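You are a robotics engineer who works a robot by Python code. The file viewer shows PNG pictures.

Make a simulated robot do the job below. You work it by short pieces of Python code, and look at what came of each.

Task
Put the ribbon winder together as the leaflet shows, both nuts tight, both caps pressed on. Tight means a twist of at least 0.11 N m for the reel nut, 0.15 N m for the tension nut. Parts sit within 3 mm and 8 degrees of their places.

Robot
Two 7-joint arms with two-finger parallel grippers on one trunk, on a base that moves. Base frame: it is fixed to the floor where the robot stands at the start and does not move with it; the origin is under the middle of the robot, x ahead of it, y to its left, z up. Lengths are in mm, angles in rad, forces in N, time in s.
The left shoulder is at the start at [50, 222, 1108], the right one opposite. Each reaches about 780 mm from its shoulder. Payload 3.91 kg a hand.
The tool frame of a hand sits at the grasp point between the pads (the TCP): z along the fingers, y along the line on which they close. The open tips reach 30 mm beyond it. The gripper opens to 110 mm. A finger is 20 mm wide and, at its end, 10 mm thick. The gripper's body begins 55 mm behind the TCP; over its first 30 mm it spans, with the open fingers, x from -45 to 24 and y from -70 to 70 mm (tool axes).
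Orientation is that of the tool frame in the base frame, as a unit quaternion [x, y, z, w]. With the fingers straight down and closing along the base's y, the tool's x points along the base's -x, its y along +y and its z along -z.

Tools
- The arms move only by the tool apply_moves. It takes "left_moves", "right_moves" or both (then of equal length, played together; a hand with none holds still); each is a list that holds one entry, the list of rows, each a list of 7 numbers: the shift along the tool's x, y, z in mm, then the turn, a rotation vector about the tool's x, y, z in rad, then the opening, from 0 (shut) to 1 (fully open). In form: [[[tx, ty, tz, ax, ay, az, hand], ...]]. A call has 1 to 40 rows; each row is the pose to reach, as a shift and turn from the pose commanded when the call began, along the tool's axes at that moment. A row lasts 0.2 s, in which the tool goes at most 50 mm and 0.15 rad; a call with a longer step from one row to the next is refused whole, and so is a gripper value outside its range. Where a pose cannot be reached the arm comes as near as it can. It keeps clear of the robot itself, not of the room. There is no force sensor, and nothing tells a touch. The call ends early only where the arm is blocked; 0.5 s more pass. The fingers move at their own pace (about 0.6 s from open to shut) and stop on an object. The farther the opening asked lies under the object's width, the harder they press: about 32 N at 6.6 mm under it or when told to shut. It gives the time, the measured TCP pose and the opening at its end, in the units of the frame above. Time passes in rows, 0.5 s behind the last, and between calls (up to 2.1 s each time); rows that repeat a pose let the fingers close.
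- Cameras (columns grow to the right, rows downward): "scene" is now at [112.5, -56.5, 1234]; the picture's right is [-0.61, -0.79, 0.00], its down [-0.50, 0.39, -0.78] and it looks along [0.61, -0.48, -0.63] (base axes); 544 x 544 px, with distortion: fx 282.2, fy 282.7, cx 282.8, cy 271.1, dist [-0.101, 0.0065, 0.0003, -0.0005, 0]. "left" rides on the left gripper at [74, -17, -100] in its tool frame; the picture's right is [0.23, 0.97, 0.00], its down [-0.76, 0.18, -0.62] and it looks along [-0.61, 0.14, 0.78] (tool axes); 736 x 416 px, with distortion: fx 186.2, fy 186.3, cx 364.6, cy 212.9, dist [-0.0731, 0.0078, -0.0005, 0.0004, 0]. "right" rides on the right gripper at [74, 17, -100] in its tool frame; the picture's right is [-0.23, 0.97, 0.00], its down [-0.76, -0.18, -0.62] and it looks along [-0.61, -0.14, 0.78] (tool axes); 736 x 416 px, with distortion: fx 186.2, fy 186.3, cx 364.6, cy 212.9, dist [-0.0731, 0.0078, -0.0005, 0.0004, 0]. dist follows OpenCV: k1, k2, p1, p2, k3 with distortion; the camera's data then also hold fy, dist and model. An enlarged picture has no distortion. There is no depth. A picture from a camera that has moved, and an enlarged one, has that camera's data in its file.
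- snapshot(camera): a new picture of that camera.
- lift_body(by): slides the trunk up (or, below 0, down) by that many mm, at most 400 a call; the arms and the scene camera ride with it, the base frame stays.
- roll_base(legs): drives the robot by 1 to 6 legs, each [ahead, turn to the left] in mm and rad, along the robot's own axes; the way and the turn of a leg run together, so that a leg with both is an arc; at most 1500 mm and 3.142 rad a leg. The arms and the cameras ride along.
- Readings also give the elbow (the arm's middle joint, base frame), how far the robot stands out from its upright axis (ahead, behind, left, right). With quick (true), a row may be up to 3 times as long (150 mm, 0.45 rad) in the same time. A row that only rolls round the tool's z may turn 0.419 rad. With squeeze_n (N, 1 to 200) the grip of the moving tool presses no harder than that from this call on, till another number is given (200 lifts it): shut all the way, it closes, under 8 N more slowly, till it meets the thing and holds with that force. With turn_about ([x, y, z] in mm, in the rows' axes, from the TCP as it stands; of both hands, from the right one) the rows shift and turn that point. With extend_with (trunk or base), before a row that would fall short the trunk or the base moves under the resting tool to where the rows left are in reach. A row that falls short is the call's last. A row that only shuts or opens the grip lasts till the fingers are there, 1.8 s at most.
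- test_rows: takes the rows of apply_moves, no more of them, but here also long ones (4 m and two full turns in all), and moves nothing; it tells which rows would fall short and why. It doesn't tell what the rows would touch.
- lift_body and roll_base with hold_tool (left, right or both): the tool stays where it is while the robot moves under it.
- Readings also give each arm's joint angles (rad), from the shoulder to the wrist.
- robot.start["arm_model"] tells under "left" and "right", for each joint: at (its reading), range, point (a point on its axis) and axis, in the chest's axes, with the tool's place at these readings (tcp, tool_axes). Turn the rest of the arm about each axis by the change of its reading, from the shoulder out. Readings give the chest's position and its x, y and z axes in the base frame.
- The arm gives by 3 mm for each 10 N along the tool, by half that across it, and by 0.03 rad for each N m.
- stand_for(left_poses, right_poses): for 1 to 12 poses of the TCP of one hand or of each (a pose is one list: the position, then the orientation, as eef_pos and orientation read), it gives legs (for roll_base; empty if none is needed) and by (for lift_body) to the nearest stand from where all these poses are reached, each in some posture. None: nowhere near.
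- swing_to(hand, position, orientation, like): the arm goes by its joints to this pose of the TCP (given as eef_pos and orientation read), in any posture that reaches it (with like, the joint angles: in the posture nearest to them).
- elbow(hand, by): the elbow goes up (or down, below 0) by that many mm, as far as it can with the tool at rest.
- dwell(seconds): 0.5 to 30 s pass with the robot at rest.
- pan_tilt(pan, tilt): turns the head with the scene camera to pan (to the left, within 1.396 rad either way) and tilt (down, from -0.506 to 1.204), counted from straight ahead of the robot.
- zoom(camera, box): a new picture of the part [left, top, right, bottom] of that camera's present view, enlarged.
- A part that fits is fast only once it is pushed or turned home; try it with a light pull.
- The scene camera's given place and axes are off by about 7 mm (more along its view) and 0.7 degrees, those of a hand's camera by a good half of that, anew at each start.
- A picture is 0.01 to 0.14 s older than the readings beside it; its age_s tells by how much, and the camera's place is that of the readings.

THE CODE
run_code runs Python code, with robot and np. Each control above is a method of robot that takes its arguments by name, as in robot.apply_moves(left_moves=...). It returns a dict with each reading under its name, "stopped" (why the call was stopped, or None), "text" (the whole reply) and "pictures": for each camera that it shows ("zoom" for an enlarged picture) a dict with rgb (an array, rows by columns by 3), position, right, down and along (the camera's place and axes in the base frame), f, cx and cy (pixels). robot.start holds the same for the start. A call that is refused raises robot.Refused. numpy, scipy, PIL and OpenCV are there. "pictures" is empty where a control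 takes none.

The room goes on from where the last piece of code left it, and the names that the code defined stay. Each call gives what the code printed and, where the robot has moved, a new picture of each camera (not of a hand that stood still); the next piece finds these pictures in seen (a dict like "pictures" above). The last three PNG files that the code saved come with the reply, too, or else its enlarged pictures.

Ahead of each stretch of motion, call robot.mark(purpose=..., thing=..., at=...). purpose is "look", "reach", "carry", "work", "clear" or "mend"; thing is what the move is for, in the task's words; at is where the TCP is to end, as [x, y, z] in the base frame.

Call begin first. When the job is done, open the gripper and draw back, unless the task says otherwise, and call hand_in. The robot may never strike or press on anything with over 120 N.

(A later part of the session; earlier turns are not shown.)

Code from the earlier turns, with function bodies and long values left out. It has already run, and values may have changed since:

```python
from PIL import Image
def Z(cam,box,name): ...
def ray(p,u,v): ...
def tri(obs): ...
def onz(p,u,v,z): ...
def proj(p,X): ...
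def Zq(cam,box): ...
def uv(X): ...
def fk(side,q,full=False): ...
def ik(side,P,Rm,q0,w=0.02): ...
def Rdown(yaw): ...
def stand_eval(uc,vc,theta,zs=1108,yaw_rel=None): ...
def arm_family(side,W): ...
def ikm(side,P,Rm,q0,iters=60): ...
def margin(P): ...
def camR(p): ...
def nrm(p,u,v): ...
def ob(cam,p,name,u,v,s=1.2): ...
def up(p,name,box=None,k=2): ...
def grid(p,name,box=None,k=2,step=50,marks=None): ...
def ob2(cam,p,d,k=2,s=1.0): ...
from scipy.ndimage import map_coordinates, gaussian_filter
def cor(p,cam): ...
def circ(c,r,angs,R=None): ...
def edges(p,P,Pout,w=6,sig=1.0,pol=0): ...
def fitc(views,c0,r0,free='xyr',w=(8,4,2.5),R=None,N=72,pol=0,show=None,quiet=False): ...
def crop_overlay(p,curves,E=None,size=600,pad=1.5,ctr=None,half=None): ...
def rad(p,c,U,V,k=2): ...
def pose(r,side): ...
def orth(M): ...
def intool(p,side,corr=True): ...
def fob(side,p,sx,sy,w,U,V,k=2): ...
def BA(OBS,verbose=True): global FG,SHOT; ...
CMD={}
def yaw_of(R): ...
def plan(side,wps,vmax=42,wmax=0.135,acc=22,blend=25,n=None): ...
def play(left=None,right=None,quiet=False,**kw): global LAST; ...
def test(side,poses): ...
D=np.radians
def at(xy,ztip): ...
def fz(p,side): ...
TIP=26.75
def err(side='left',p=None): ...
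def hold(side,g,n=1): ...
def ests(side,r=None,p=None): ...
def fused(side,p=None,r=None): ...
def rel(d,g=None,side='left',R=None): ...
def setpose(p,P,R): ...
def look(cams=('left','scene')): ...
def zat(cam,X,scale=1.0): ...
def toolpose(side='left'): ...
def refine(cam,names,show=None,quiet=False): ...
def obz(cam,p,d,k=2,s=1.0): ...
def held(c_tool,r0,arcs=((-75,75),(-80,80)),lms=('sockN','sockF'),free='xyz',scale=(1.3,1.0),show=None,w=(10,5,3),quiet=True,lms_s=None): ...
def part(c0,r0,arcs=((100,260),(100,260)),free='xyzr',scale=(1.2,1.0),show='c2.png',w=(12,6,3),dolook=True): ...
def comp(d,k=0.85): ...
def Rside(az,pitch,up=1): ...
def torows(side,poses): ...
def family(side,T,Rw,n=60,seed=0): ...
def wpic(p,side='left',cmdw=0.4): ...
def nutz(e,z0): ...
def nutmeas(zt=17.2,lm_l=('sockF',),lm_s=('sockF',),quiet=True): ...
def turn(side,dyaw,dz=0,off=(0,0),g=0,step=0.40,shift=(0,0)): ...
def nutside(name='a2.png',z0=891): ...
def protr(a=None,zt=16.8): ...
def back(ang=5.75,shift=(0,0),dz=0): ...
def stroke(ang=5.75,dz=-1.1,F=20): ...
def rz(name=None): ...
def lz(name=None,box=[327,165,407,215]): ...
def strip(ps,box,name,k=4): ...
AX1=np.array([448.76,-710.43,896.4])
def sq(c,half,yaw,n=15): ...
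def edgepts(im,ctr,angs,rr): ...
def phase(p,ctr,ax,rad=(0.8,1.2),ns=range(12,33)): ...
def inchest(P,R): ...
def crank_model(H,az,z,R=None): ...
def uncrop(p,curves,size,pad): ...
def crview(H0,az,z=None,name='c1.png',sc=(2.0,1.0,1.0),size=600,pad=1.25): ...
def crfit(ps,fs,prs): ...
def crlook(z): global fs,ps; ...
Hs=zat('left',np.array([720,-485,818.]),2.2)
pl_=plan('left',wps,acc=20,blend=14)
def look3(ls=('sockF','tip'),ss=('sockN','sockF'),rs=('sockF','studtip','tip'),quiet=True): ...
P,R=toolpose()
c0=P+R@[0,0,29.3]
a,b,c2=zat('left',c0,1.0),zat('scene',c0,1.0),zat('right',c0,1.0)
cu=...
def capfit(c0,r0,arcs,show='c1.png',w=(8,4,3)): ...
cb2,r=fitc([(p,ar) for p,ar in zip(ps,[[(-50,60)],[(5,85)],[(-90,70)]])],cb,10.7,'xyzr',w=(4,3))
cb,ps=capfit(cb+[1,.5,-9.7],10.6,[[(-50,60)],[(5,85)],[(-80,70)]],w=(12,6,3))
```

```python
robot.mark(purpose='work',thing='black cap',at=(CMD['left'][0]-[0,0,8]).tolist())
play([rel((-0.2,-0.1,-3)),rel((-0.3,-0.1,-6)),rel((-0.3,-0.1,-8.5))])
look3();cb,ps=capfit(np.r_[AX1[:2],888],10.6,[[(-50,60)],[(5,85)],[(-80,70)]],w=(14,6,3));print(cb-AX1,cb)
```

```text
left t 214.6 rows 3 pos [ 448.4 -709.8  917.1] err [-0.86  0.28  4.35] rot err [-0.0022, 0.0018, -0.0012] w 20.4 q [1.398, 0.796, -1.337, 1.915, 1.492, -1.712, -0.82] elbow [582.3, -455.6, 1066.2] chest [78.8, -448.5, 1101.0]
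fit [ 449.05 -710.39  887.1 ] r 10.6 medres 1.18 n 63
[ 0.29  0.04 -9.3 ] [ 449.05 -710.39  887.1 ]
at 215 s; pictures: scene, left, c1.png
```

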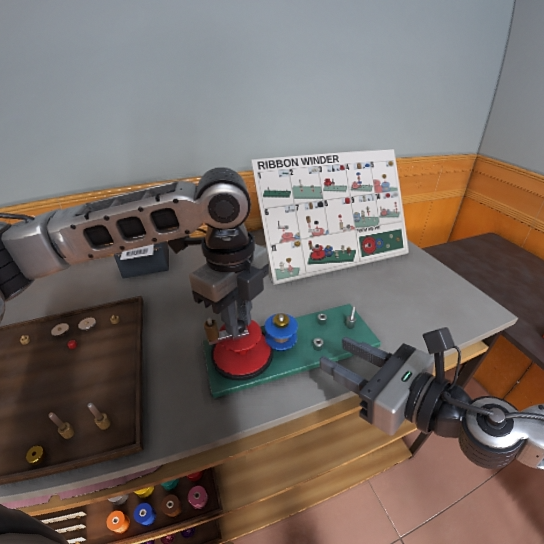

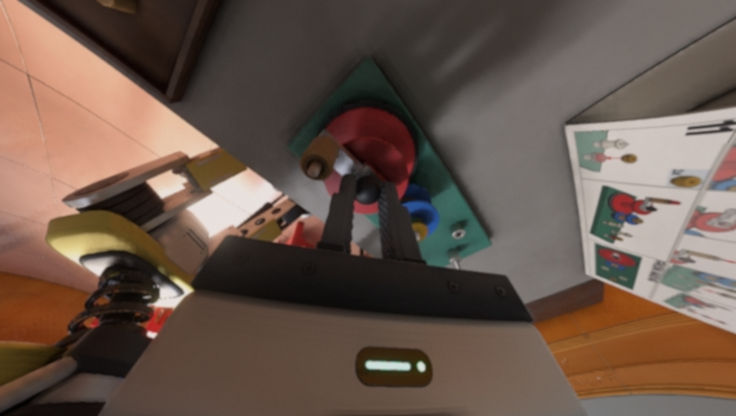

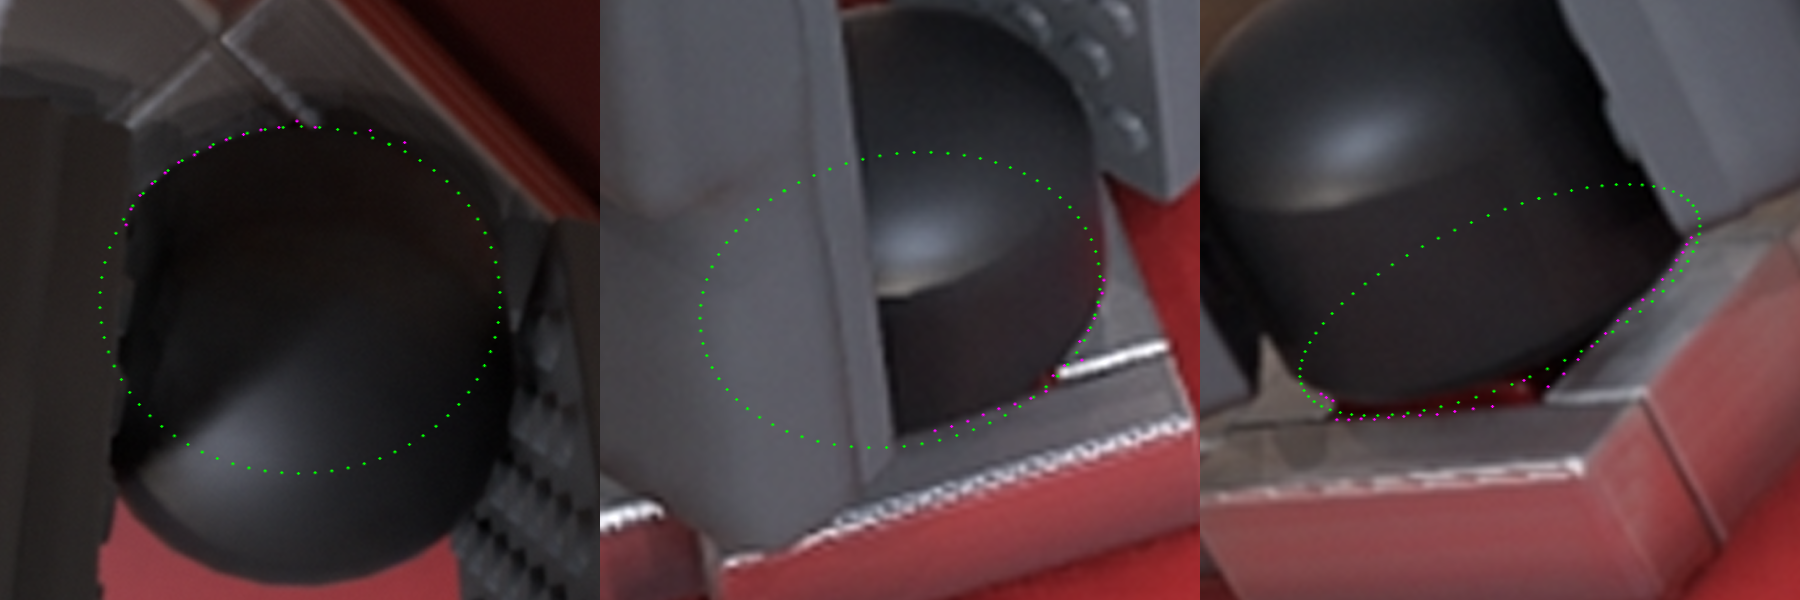

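```python
pA=ps[2]
play([rel((0,0,-2.5)),rel((0,0,-5))])
look3();cb,ps=capfit(np.r_[AX1[:2],887],10.6,[[(-50,60)],[(5,85)],[(-80,70)]],w=(6,4,3));print(cb-AX1,cb)
cu=[circ(np.r_[AX1[:2],887.3],10.6,np.linspace(0,6.28,36))]
Image.fromarray(np.hstack([crop_overlay(p,cu,size=900,pad=1.6) for p in (pA,ps[2])])).save('c2.png')
```

```text
left t 215.3 rows 2 pos [ 448.2 -709.7  917.1] err [-1.06  0.38  9.35] rot err [-0.0038, -0.0024, -0.0031] w 20.4 q [1.396, 0.794, -1.337, 1.915, 1.489, -1.712, -0.82] elbow [582.3, -455.6, 1066.2] chest [79.1, -448.8, 1099.6]
fit [ 449.33 -710.66  887.41] r 10.6 medres 0.68 n 61
[ 0.57 -0.23 -8.99] [ 449.33 -710.66  887.41]
at 215 s; pictures: scene, c1.png, c2.png
```

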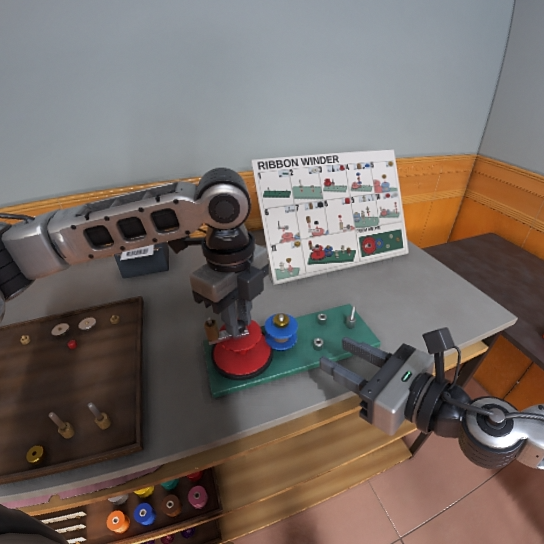

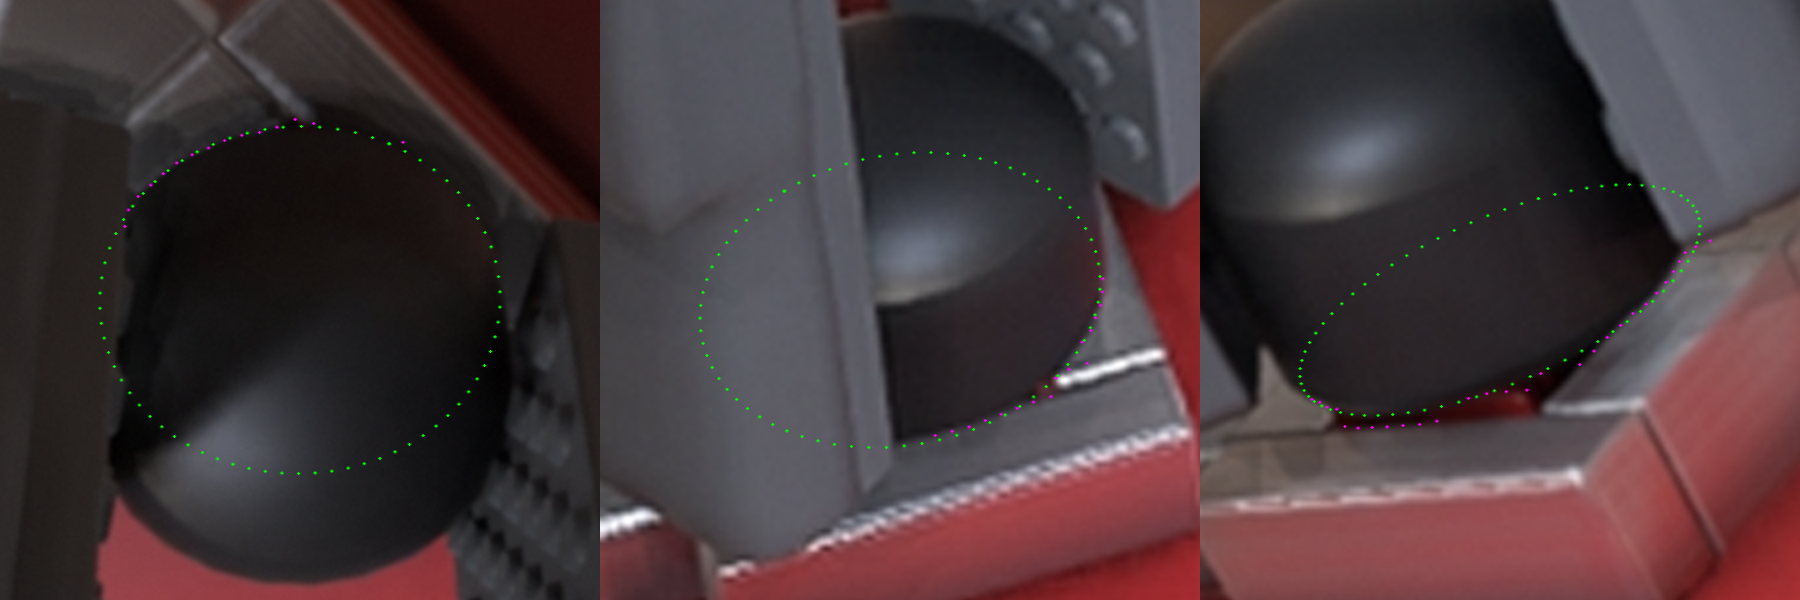

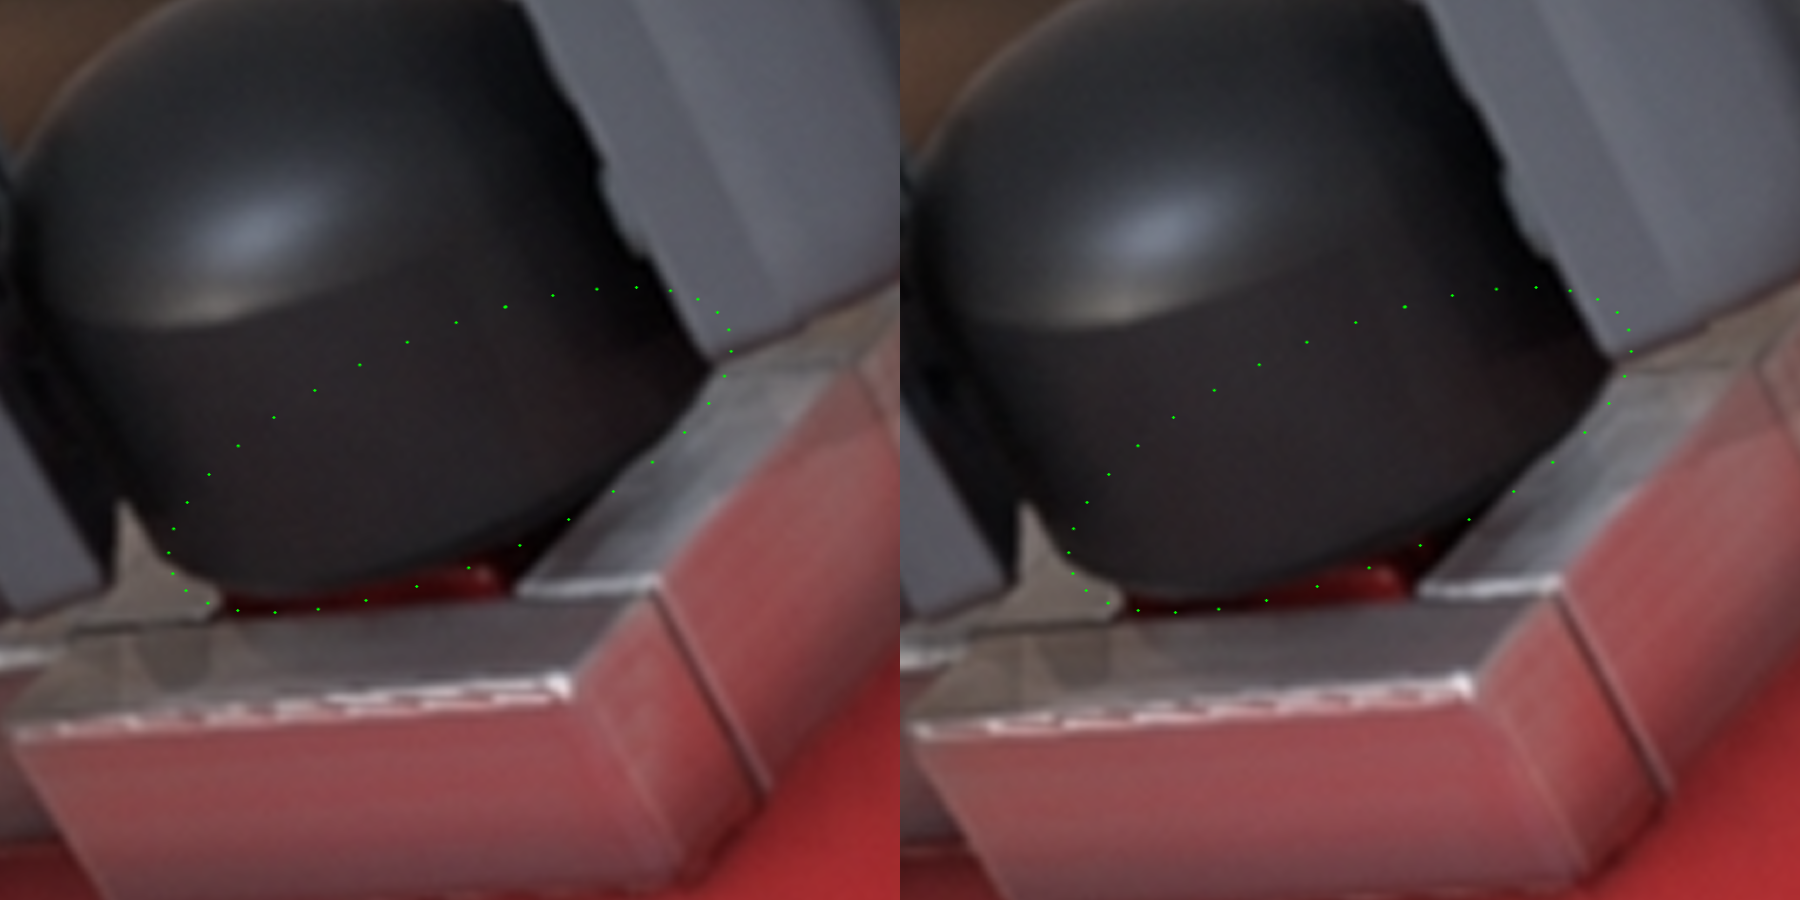

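```python
pB=ps[2]
play([rel((0,0,4)),rel((0,0,8)),rel((0,0,9.9))])
look3();pC=zat('right',np.r_[AX1[:2],887],1.0)
Image.fromarray(np.hstack([crop_overlay(p,cu,size=900,pad=1.6) for p in (pB,pC)])).save('c2.png')
```

```text
left t 216.1 rows 3 pos [ 448.8 -710.   917. ] err [-0.46  0.08 -0.65] rot err [0.0018, 0.0022, -0.0031] w 20.4 q [1.4, 0.792, -1.333, 1.913, 1.497, -1.719, -0.822] elbow [580.5, -454.7, 1067.1] chest [79.6, -448.5, 1099.3]
at 216 s; pictures: scene, c2.png
```

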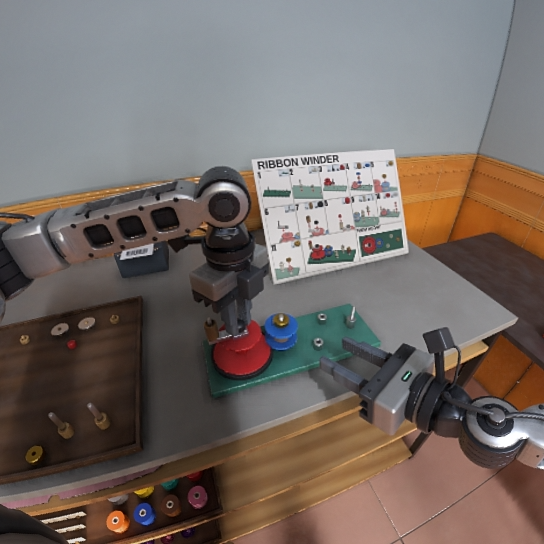

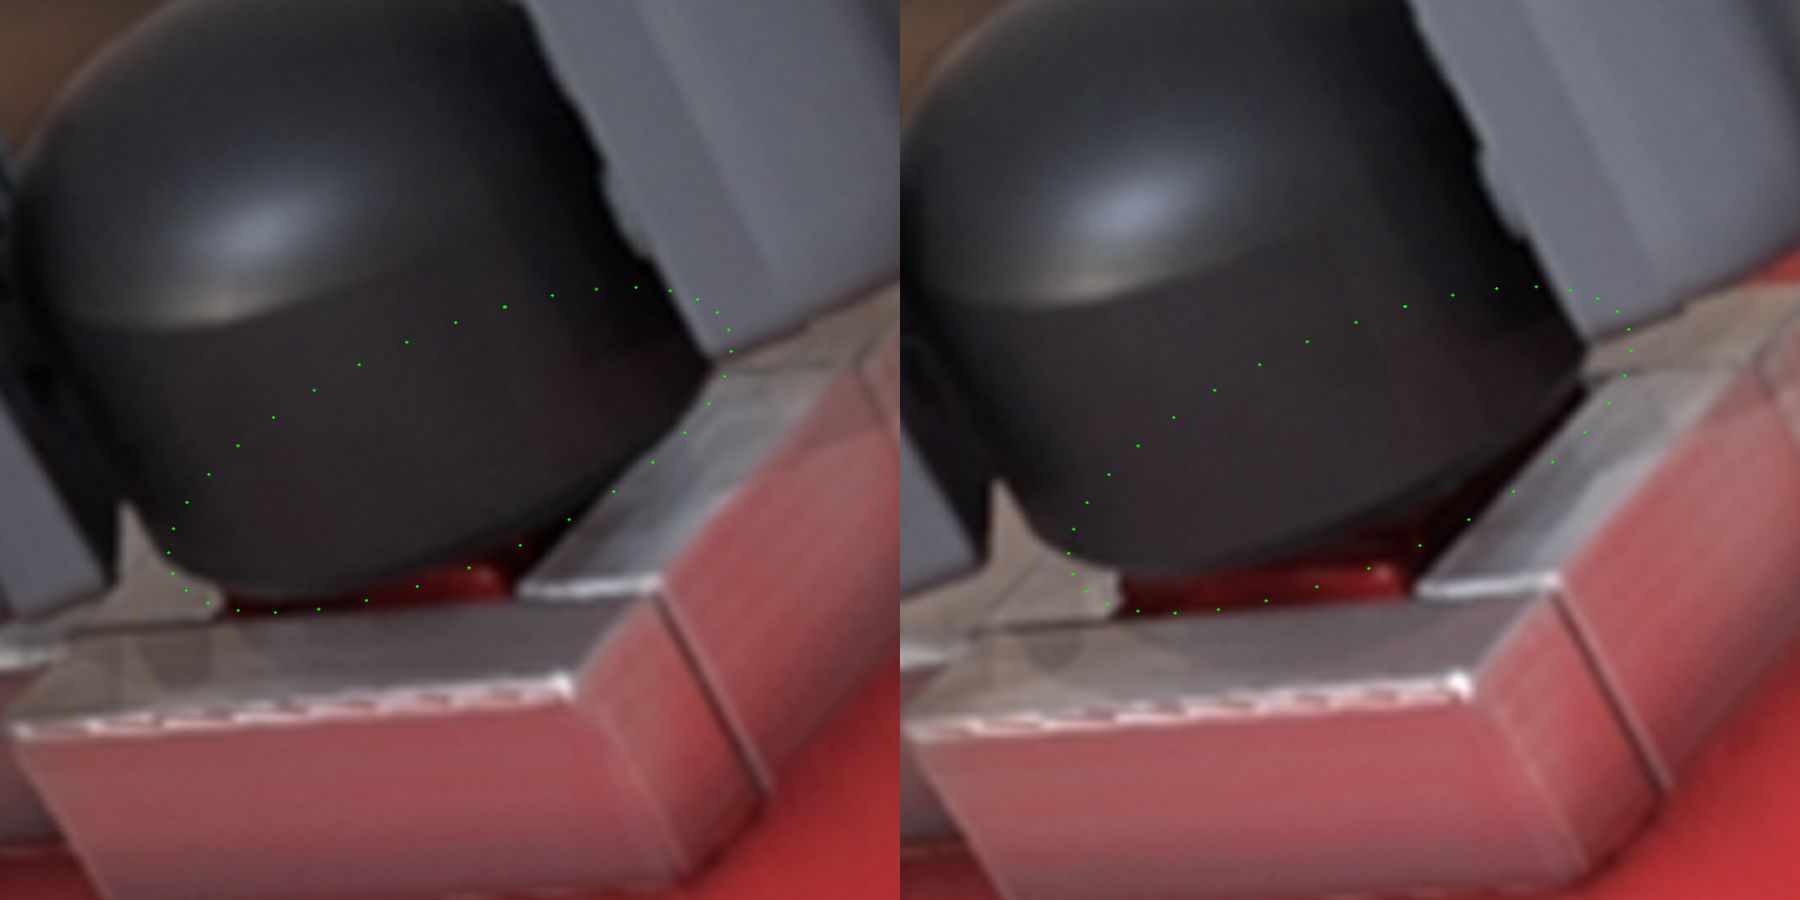

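```python
play([rel((0,-0.2,-4)),rel((0,-0.2,-9)),rel((0,-0.2,-12.5)),rel((0,-0.2,-14.5))])
look3();pD=zat('right',np.r_[AX1[:2],887],1.0)
Image.fromarray(np.hstack([crop_overlay(p,cu,size=900,pad=1.6) for p in (pB,pD)])).save('c2.png')
```

```text
left t 217.2 rows 4 pos [ 448.9 -710.8  915.1] err [-0.36 -0.52 11.95] rot err [-0.0038, -0.0024, -0.0051] w 20.5 q [1.389, 0.794, -1.333, 1.911, 1.485, -1.71, -0.826] elbow [579.5, -457.2, 1064.3] chest [78.3, -447.0, 1100.3]
at 217 s; pictures: scene, c2.png
```

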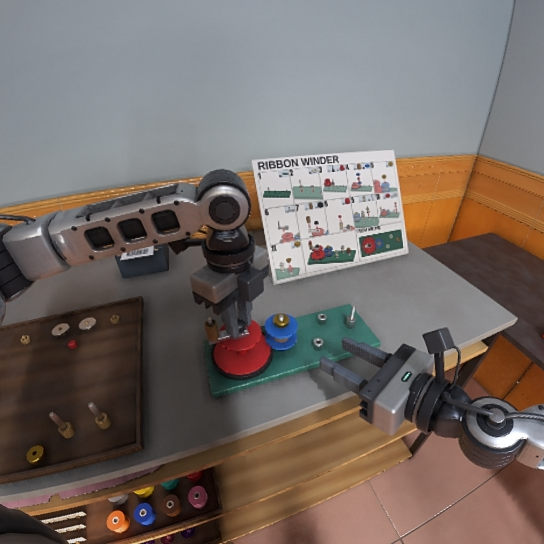

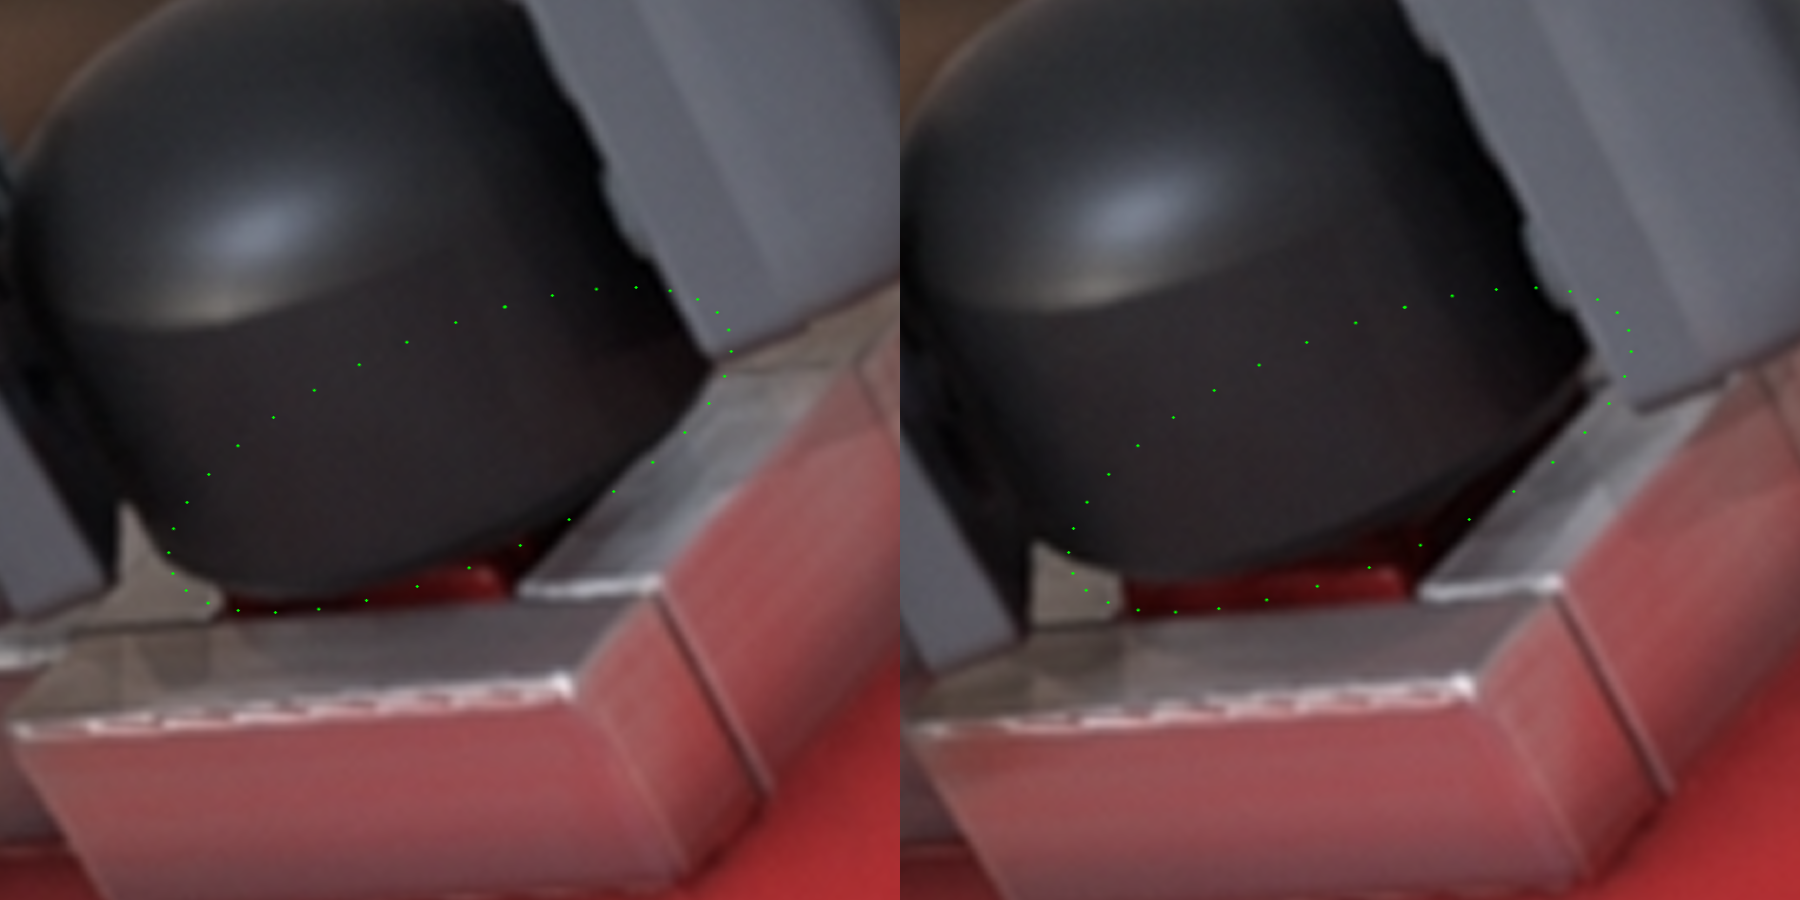

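```python
print(CMD['left'][0])
play([rel((0,0,5)),rel((0,0,10.5)),rel((0,0,13.5)),rel((0,0,14.6))])
look(('right','scene'));refine('right',('sockF','studtip','tip'));pE=zat('right',np.r_[AX1[:2],887],1.0)
Image.fromarray(np.hstack([crop_overlay(p,cu,size=900,pad=1.6) for p in (pD,pE)])).save('c2.png')
```

```text
[ 449.26 -710.28  903.15]
left t 218.2 rows 4 pos [ 449.  -710.9  915.1] err [-0.26 -0.62 -2.65] rot err [-0.0002, 0.002, -0.0031] w 19.9 q [1.391, 0.794, -1.332, 1.915, 1.492, -1.716, -0.822] elbow [579.5, -457.2, 1064.3] chest [79.0, -449.3, 1100.5]
right shift [ 0.58 -0.8  -0.88] mrad [0.97 0.17 0.28] res [ 0.03 -0.42 -0.01  0.21  0.    0.03]
at 218 s; pictures: scene, c2.png
```

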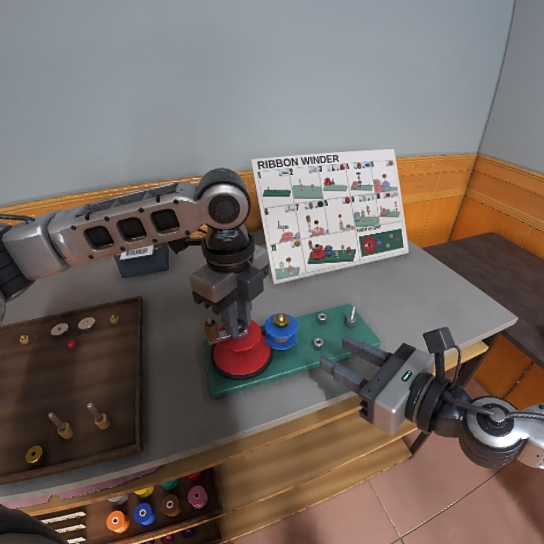

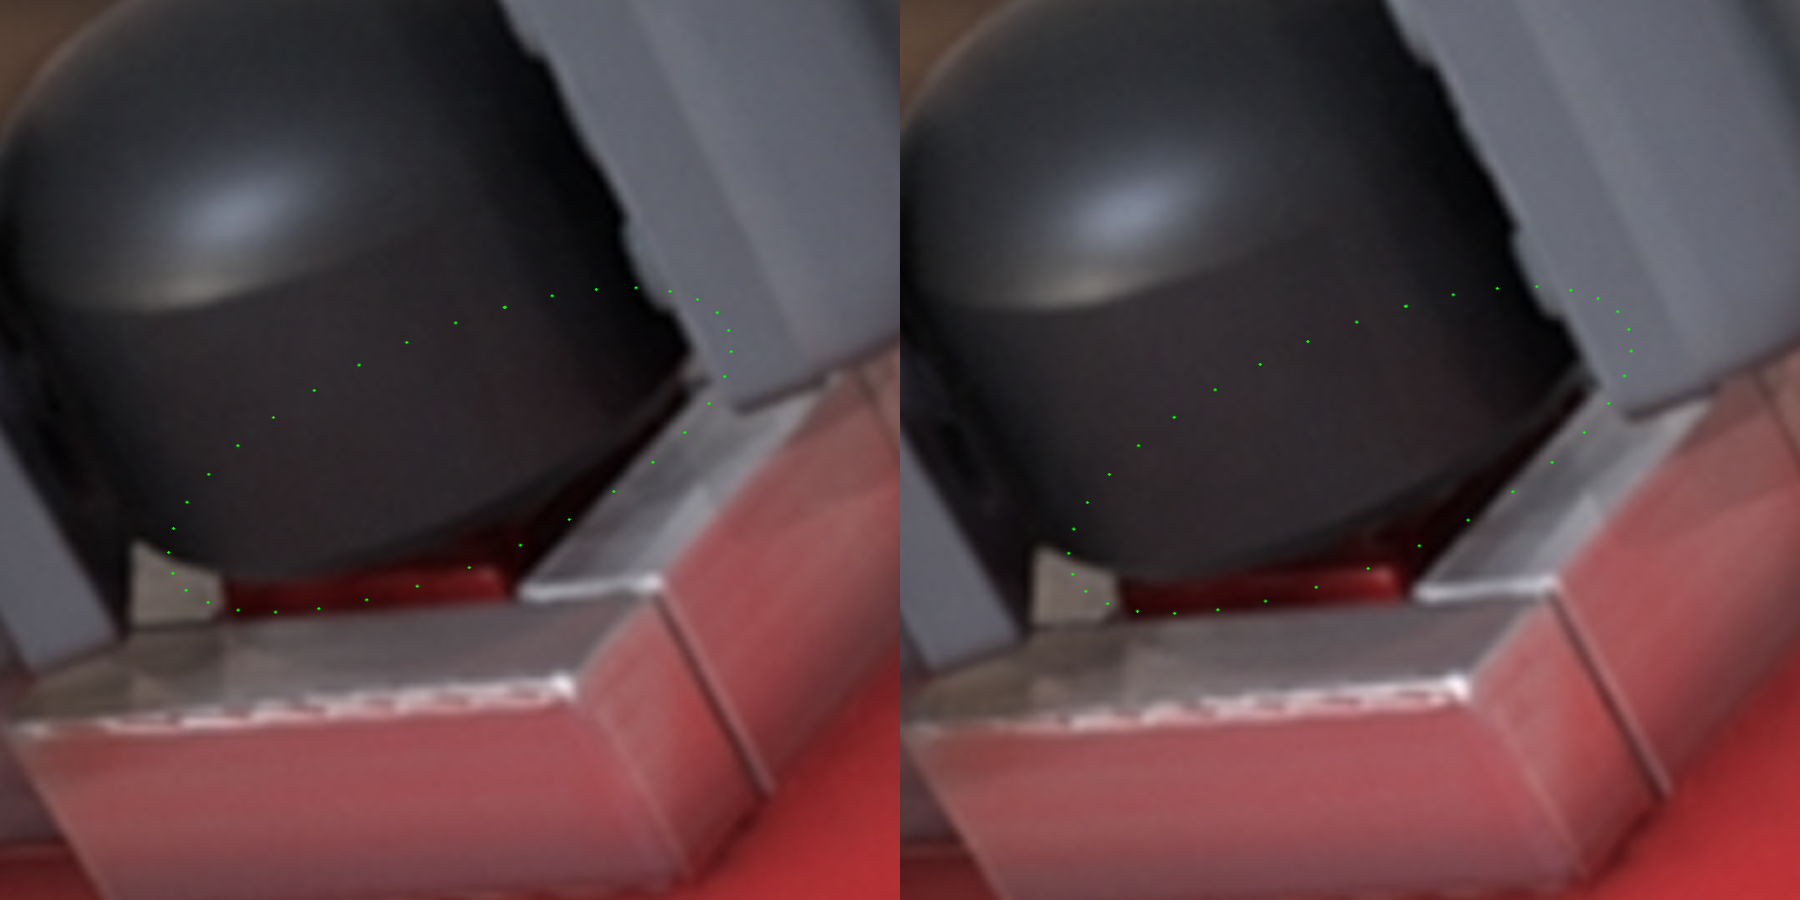

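```python
Pl=CMD['left'][0].copy();Rl=CMD['left'][1]
play([rel((0,0,-2),.25)],quiet=True)
ps_=[(at(Pl[:2],898),Rl,.25),(at(Pl[:2],909),Rl,.25),(at(Pl[:2],910),Rl,0),(at(Pl[:2],908),Rl,0),(at(Pl[:2],903),Rl,0),(at(Pl[:2],898),Rl,0),(at(Pl[:2],893),Rl,0)]
play(ps_)
look(('right','scene'));refine('right',('sockF','studtip','tip'));pF=zat('right',np.r_[AX1[:2],887],1.0)
Image.fromarray(np.hstack([crop_overlay(p,cu,size=900,pad=2.2) for p in (pE,pF)])).save('c2.png')
```

```text
left t 220.5 rows 7 pos [ 449.2 -710.6  930.5] err [-0.06 -0.32 10.75] rot err [-0.0077, -0.0028, -0.0012] w 0.0 q [1.41, 0.791, -1.309, 1.909, 1.508, -1.742, -0.822] elbow [579.3, -454.4, 1070.1] chest [78.8, -448.2, 1100.2]
right shift [-0.25 -0.29 -0.19] mrad [ 0.84  0.04 -0.07] res [-0.03 -0.47  0.05  0.18 -0.01  0.05]
at 220 s; pictures: scene, left, c2.png
```

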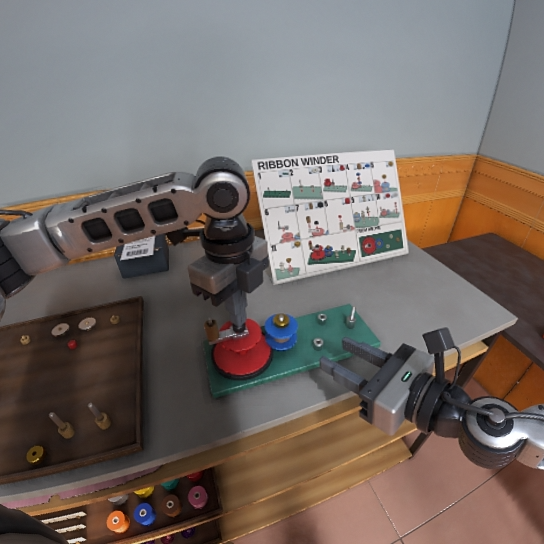

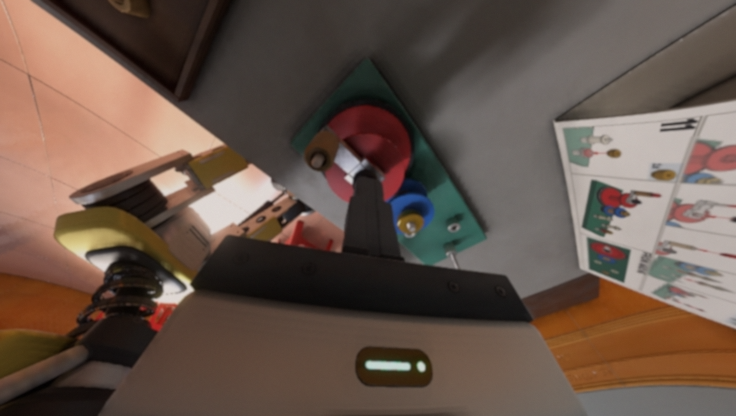

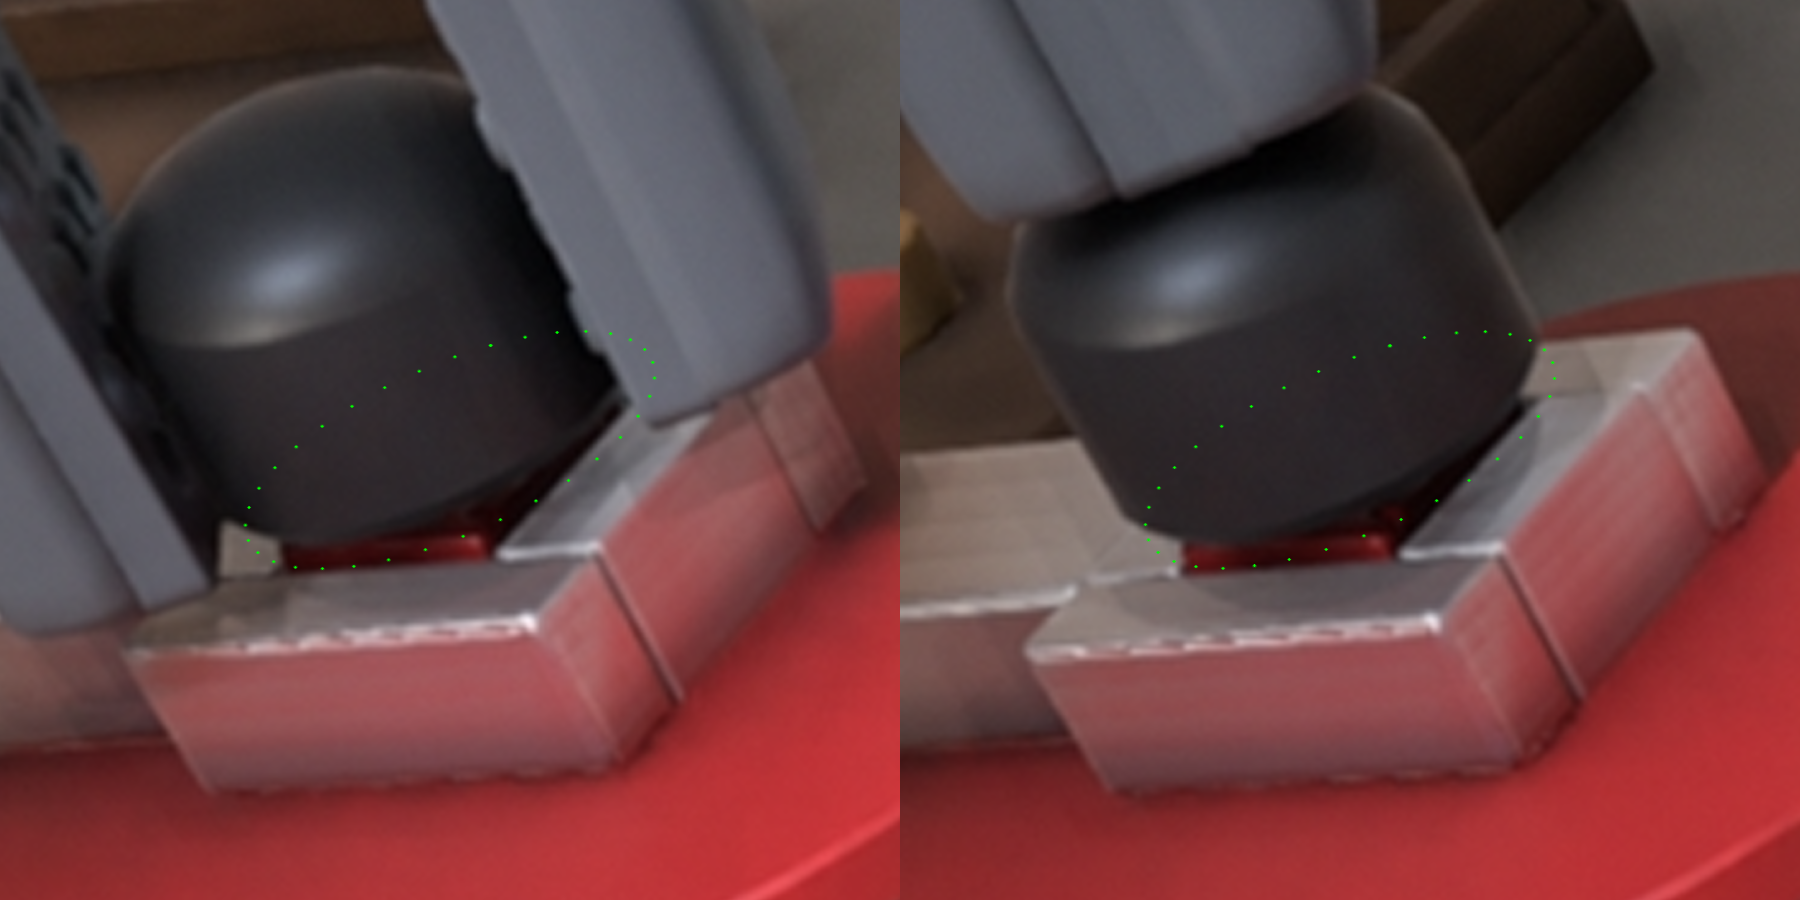

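```python
play([rel((0,0,-3.5)),rel((0,0,-7))])
look(('right','scene'));refine('right',('sockF','studtip','tip'));pG=zat('right',np.r_[AX1[:2],887],1.0)
Image.fromarray(np.hstack([crop_overlay(p,cu,size=900,pad=2.2) for p in (pF,pG)])).save('c2.png')
refine('scene',('sockN','sockF'))
rc0=np.array([696.5,-472.3,811.5]);s_=zat('scene',rc0,1.0)
RC,r=fitc([(Hs,[(-70,70)]),(s_,[(-80,80)])],rc0,8,'xyr',w=(8,4,3),show='c1.png')
```

```text
left t 221.1 rows 2 pos [ 449.2 -710.5  930.4] err [-0.06 -0.22 17.65] rot err [-0.0137, -0.0035, -0.0012] w 0.0 q [1.408, 0.792, -1.307, 1.911, 1.504, -1.738, -0.824] elbow [579.3, -454.4, 1070.1] chest [77.7, -447.7, 1099.7]
right shift [-0.12 -0.22  0.02] mrad [ 0.91  0.03 -0.11] res [-0.03 -0.44  0.04  0.17 -0.02  0.05]
scene shift [0.01 0.09 0.15] mrad [ 0.19 -0.3  -0.21] res [ 0.06  0.05 -0.07 -0.05]
fit [ 697.02 -472.96  811.5 ] r 9.59 medres 0.71 n 54
at 221 s; pictures: scene, c2.png, c1.png
```

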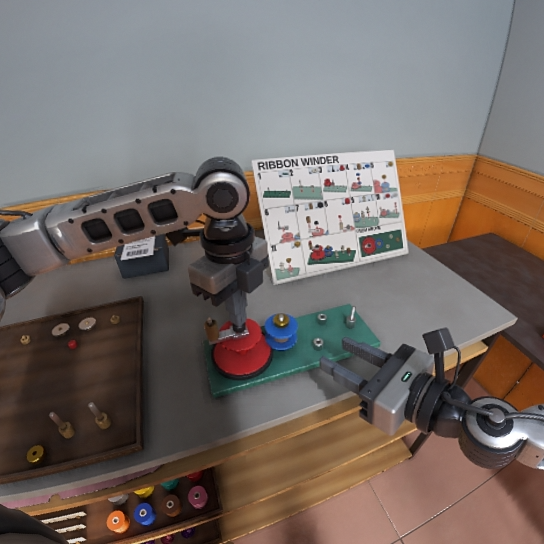

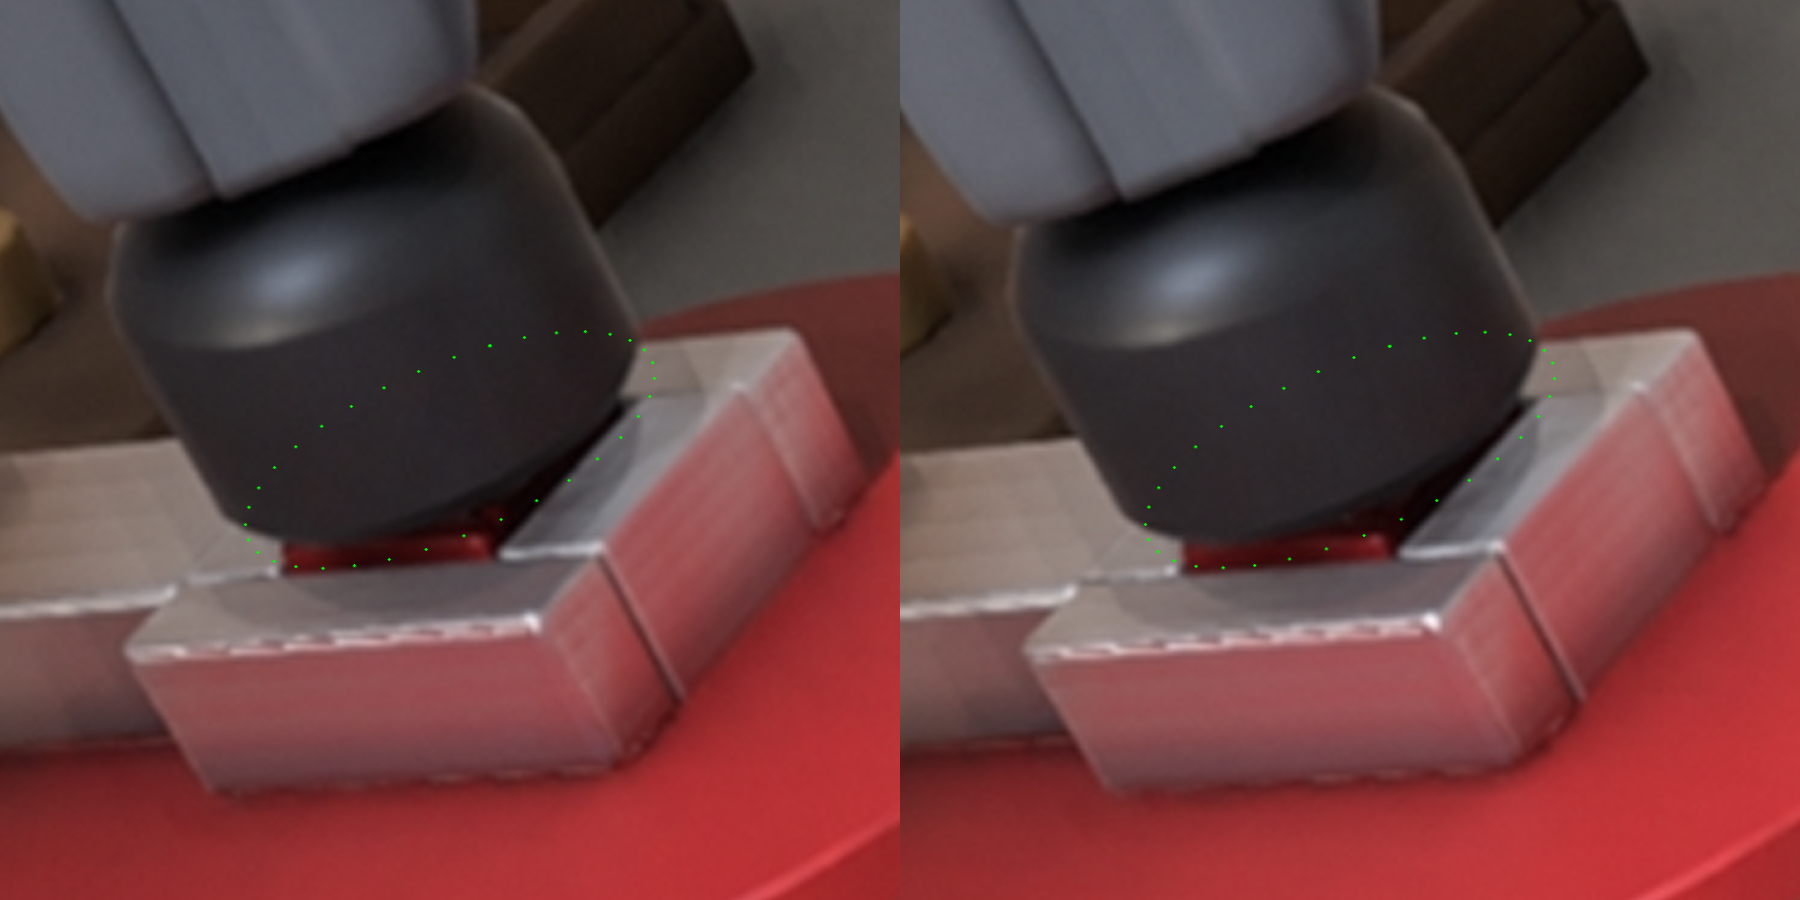

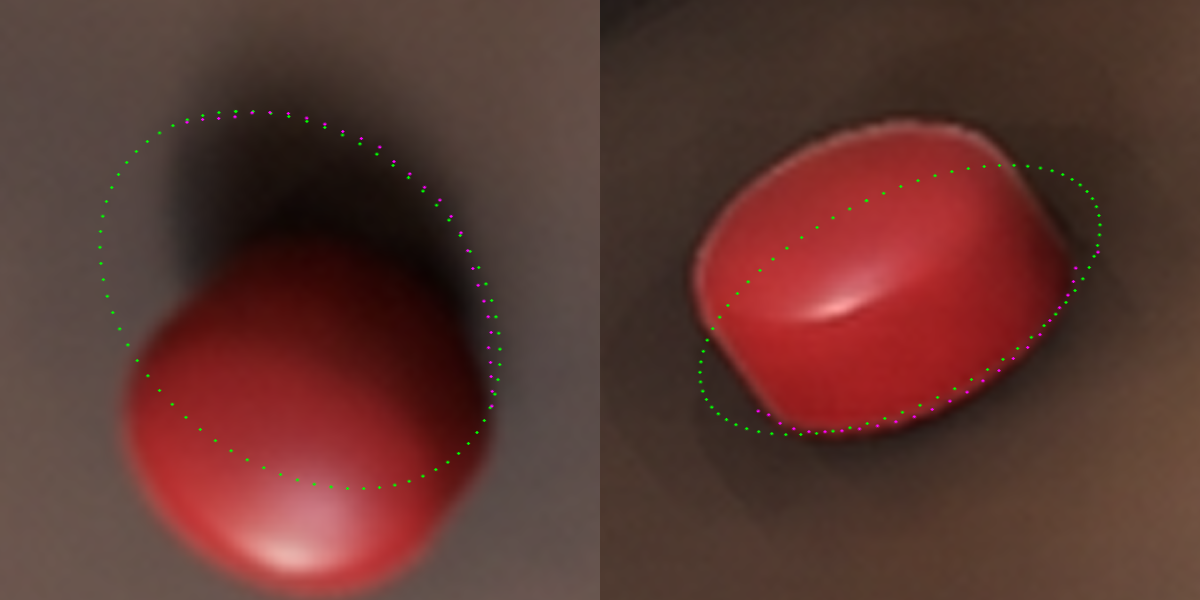

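```python
def redden(p):
    q={k:v for k,v in p.items() if k!='_g'};im=p['rgb'].astype(float);g=np.clip((im[...,0]+4)/(im[...,1]+im[...,2]+12)*150,0,255)
    q['_g']=[gaussian_filter(g,1.2)]*3;return q
RC,r=fitc([(redden(Hs),[(-70,70)]),(redden(s_),[(-80,80)])],np.array([694.5,-473,811.5]),7.8,'xyr',w=(6,4,3),show='c1.png')
robot.mark(purpose='reach',thing='red cap',at=at(RC[:2],813).tolist())
Pl=CMD['left'][0].copy()
wps=[(at(Pl[:2],948),Rdown(D(12)),0.02),(at((580,-590),935),Rdown(D(6)),.15),(at(RC[:2]+[-8,-8],868),Rdown(D(0)),.24),(at(RC[:2],833),Rdown(D(0)),.24)]
pl_=plan('left',wps,acc=24,blend=12);print(len(pl_),[np.round(p[0]-[0,0,TIP]).tolist() for p in pl_[:5]])
play(pl_)
look();P,R=toolpose();a=zat('left',RC+[0,0,5],1.0);b=zat('scene',RC,1.0)
c,r=fitc([(redden(a),[(-75,75)]),(redden(b),[(-80,80)])],RC,r,'xyr',w=(12,6,4),show='c2.png');print(P-CMD['left'][0],c-P)
```

```text
fit [ 693.38 -473.26  811.5 ] r 7.36 medres 0.26 n 62
13 [[449.0, -710.0, 897.0], [449.0, -710.0, 931.0], [465.0, -695.0, 946.0], [494.0, -669.0, 944.0], [523.0, -642.0, 941.0]]
left t 224.7 rows 13 pos [ 694.3 -475.3  859.4] err [ 0.92 -2.04 -0.35] rot err [0.0, 0.004, 0.004] w 26.1 q [1.126, 1.599, -1.306, 1.709, 1.562, -1.391, -2.014] elbow [553.6, -227.3, 1101.4] chest [80.2, -449.0, 1100.6]
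fit [ 693.41 -474.18  811.5 ] r 7.46 medres 0.53 n 64
[ 0.29 -1.55 -0.63] [ -0.26   0.64 -47.62]
at 225 s; pictures: scene, left, c1.png, c2.png
```

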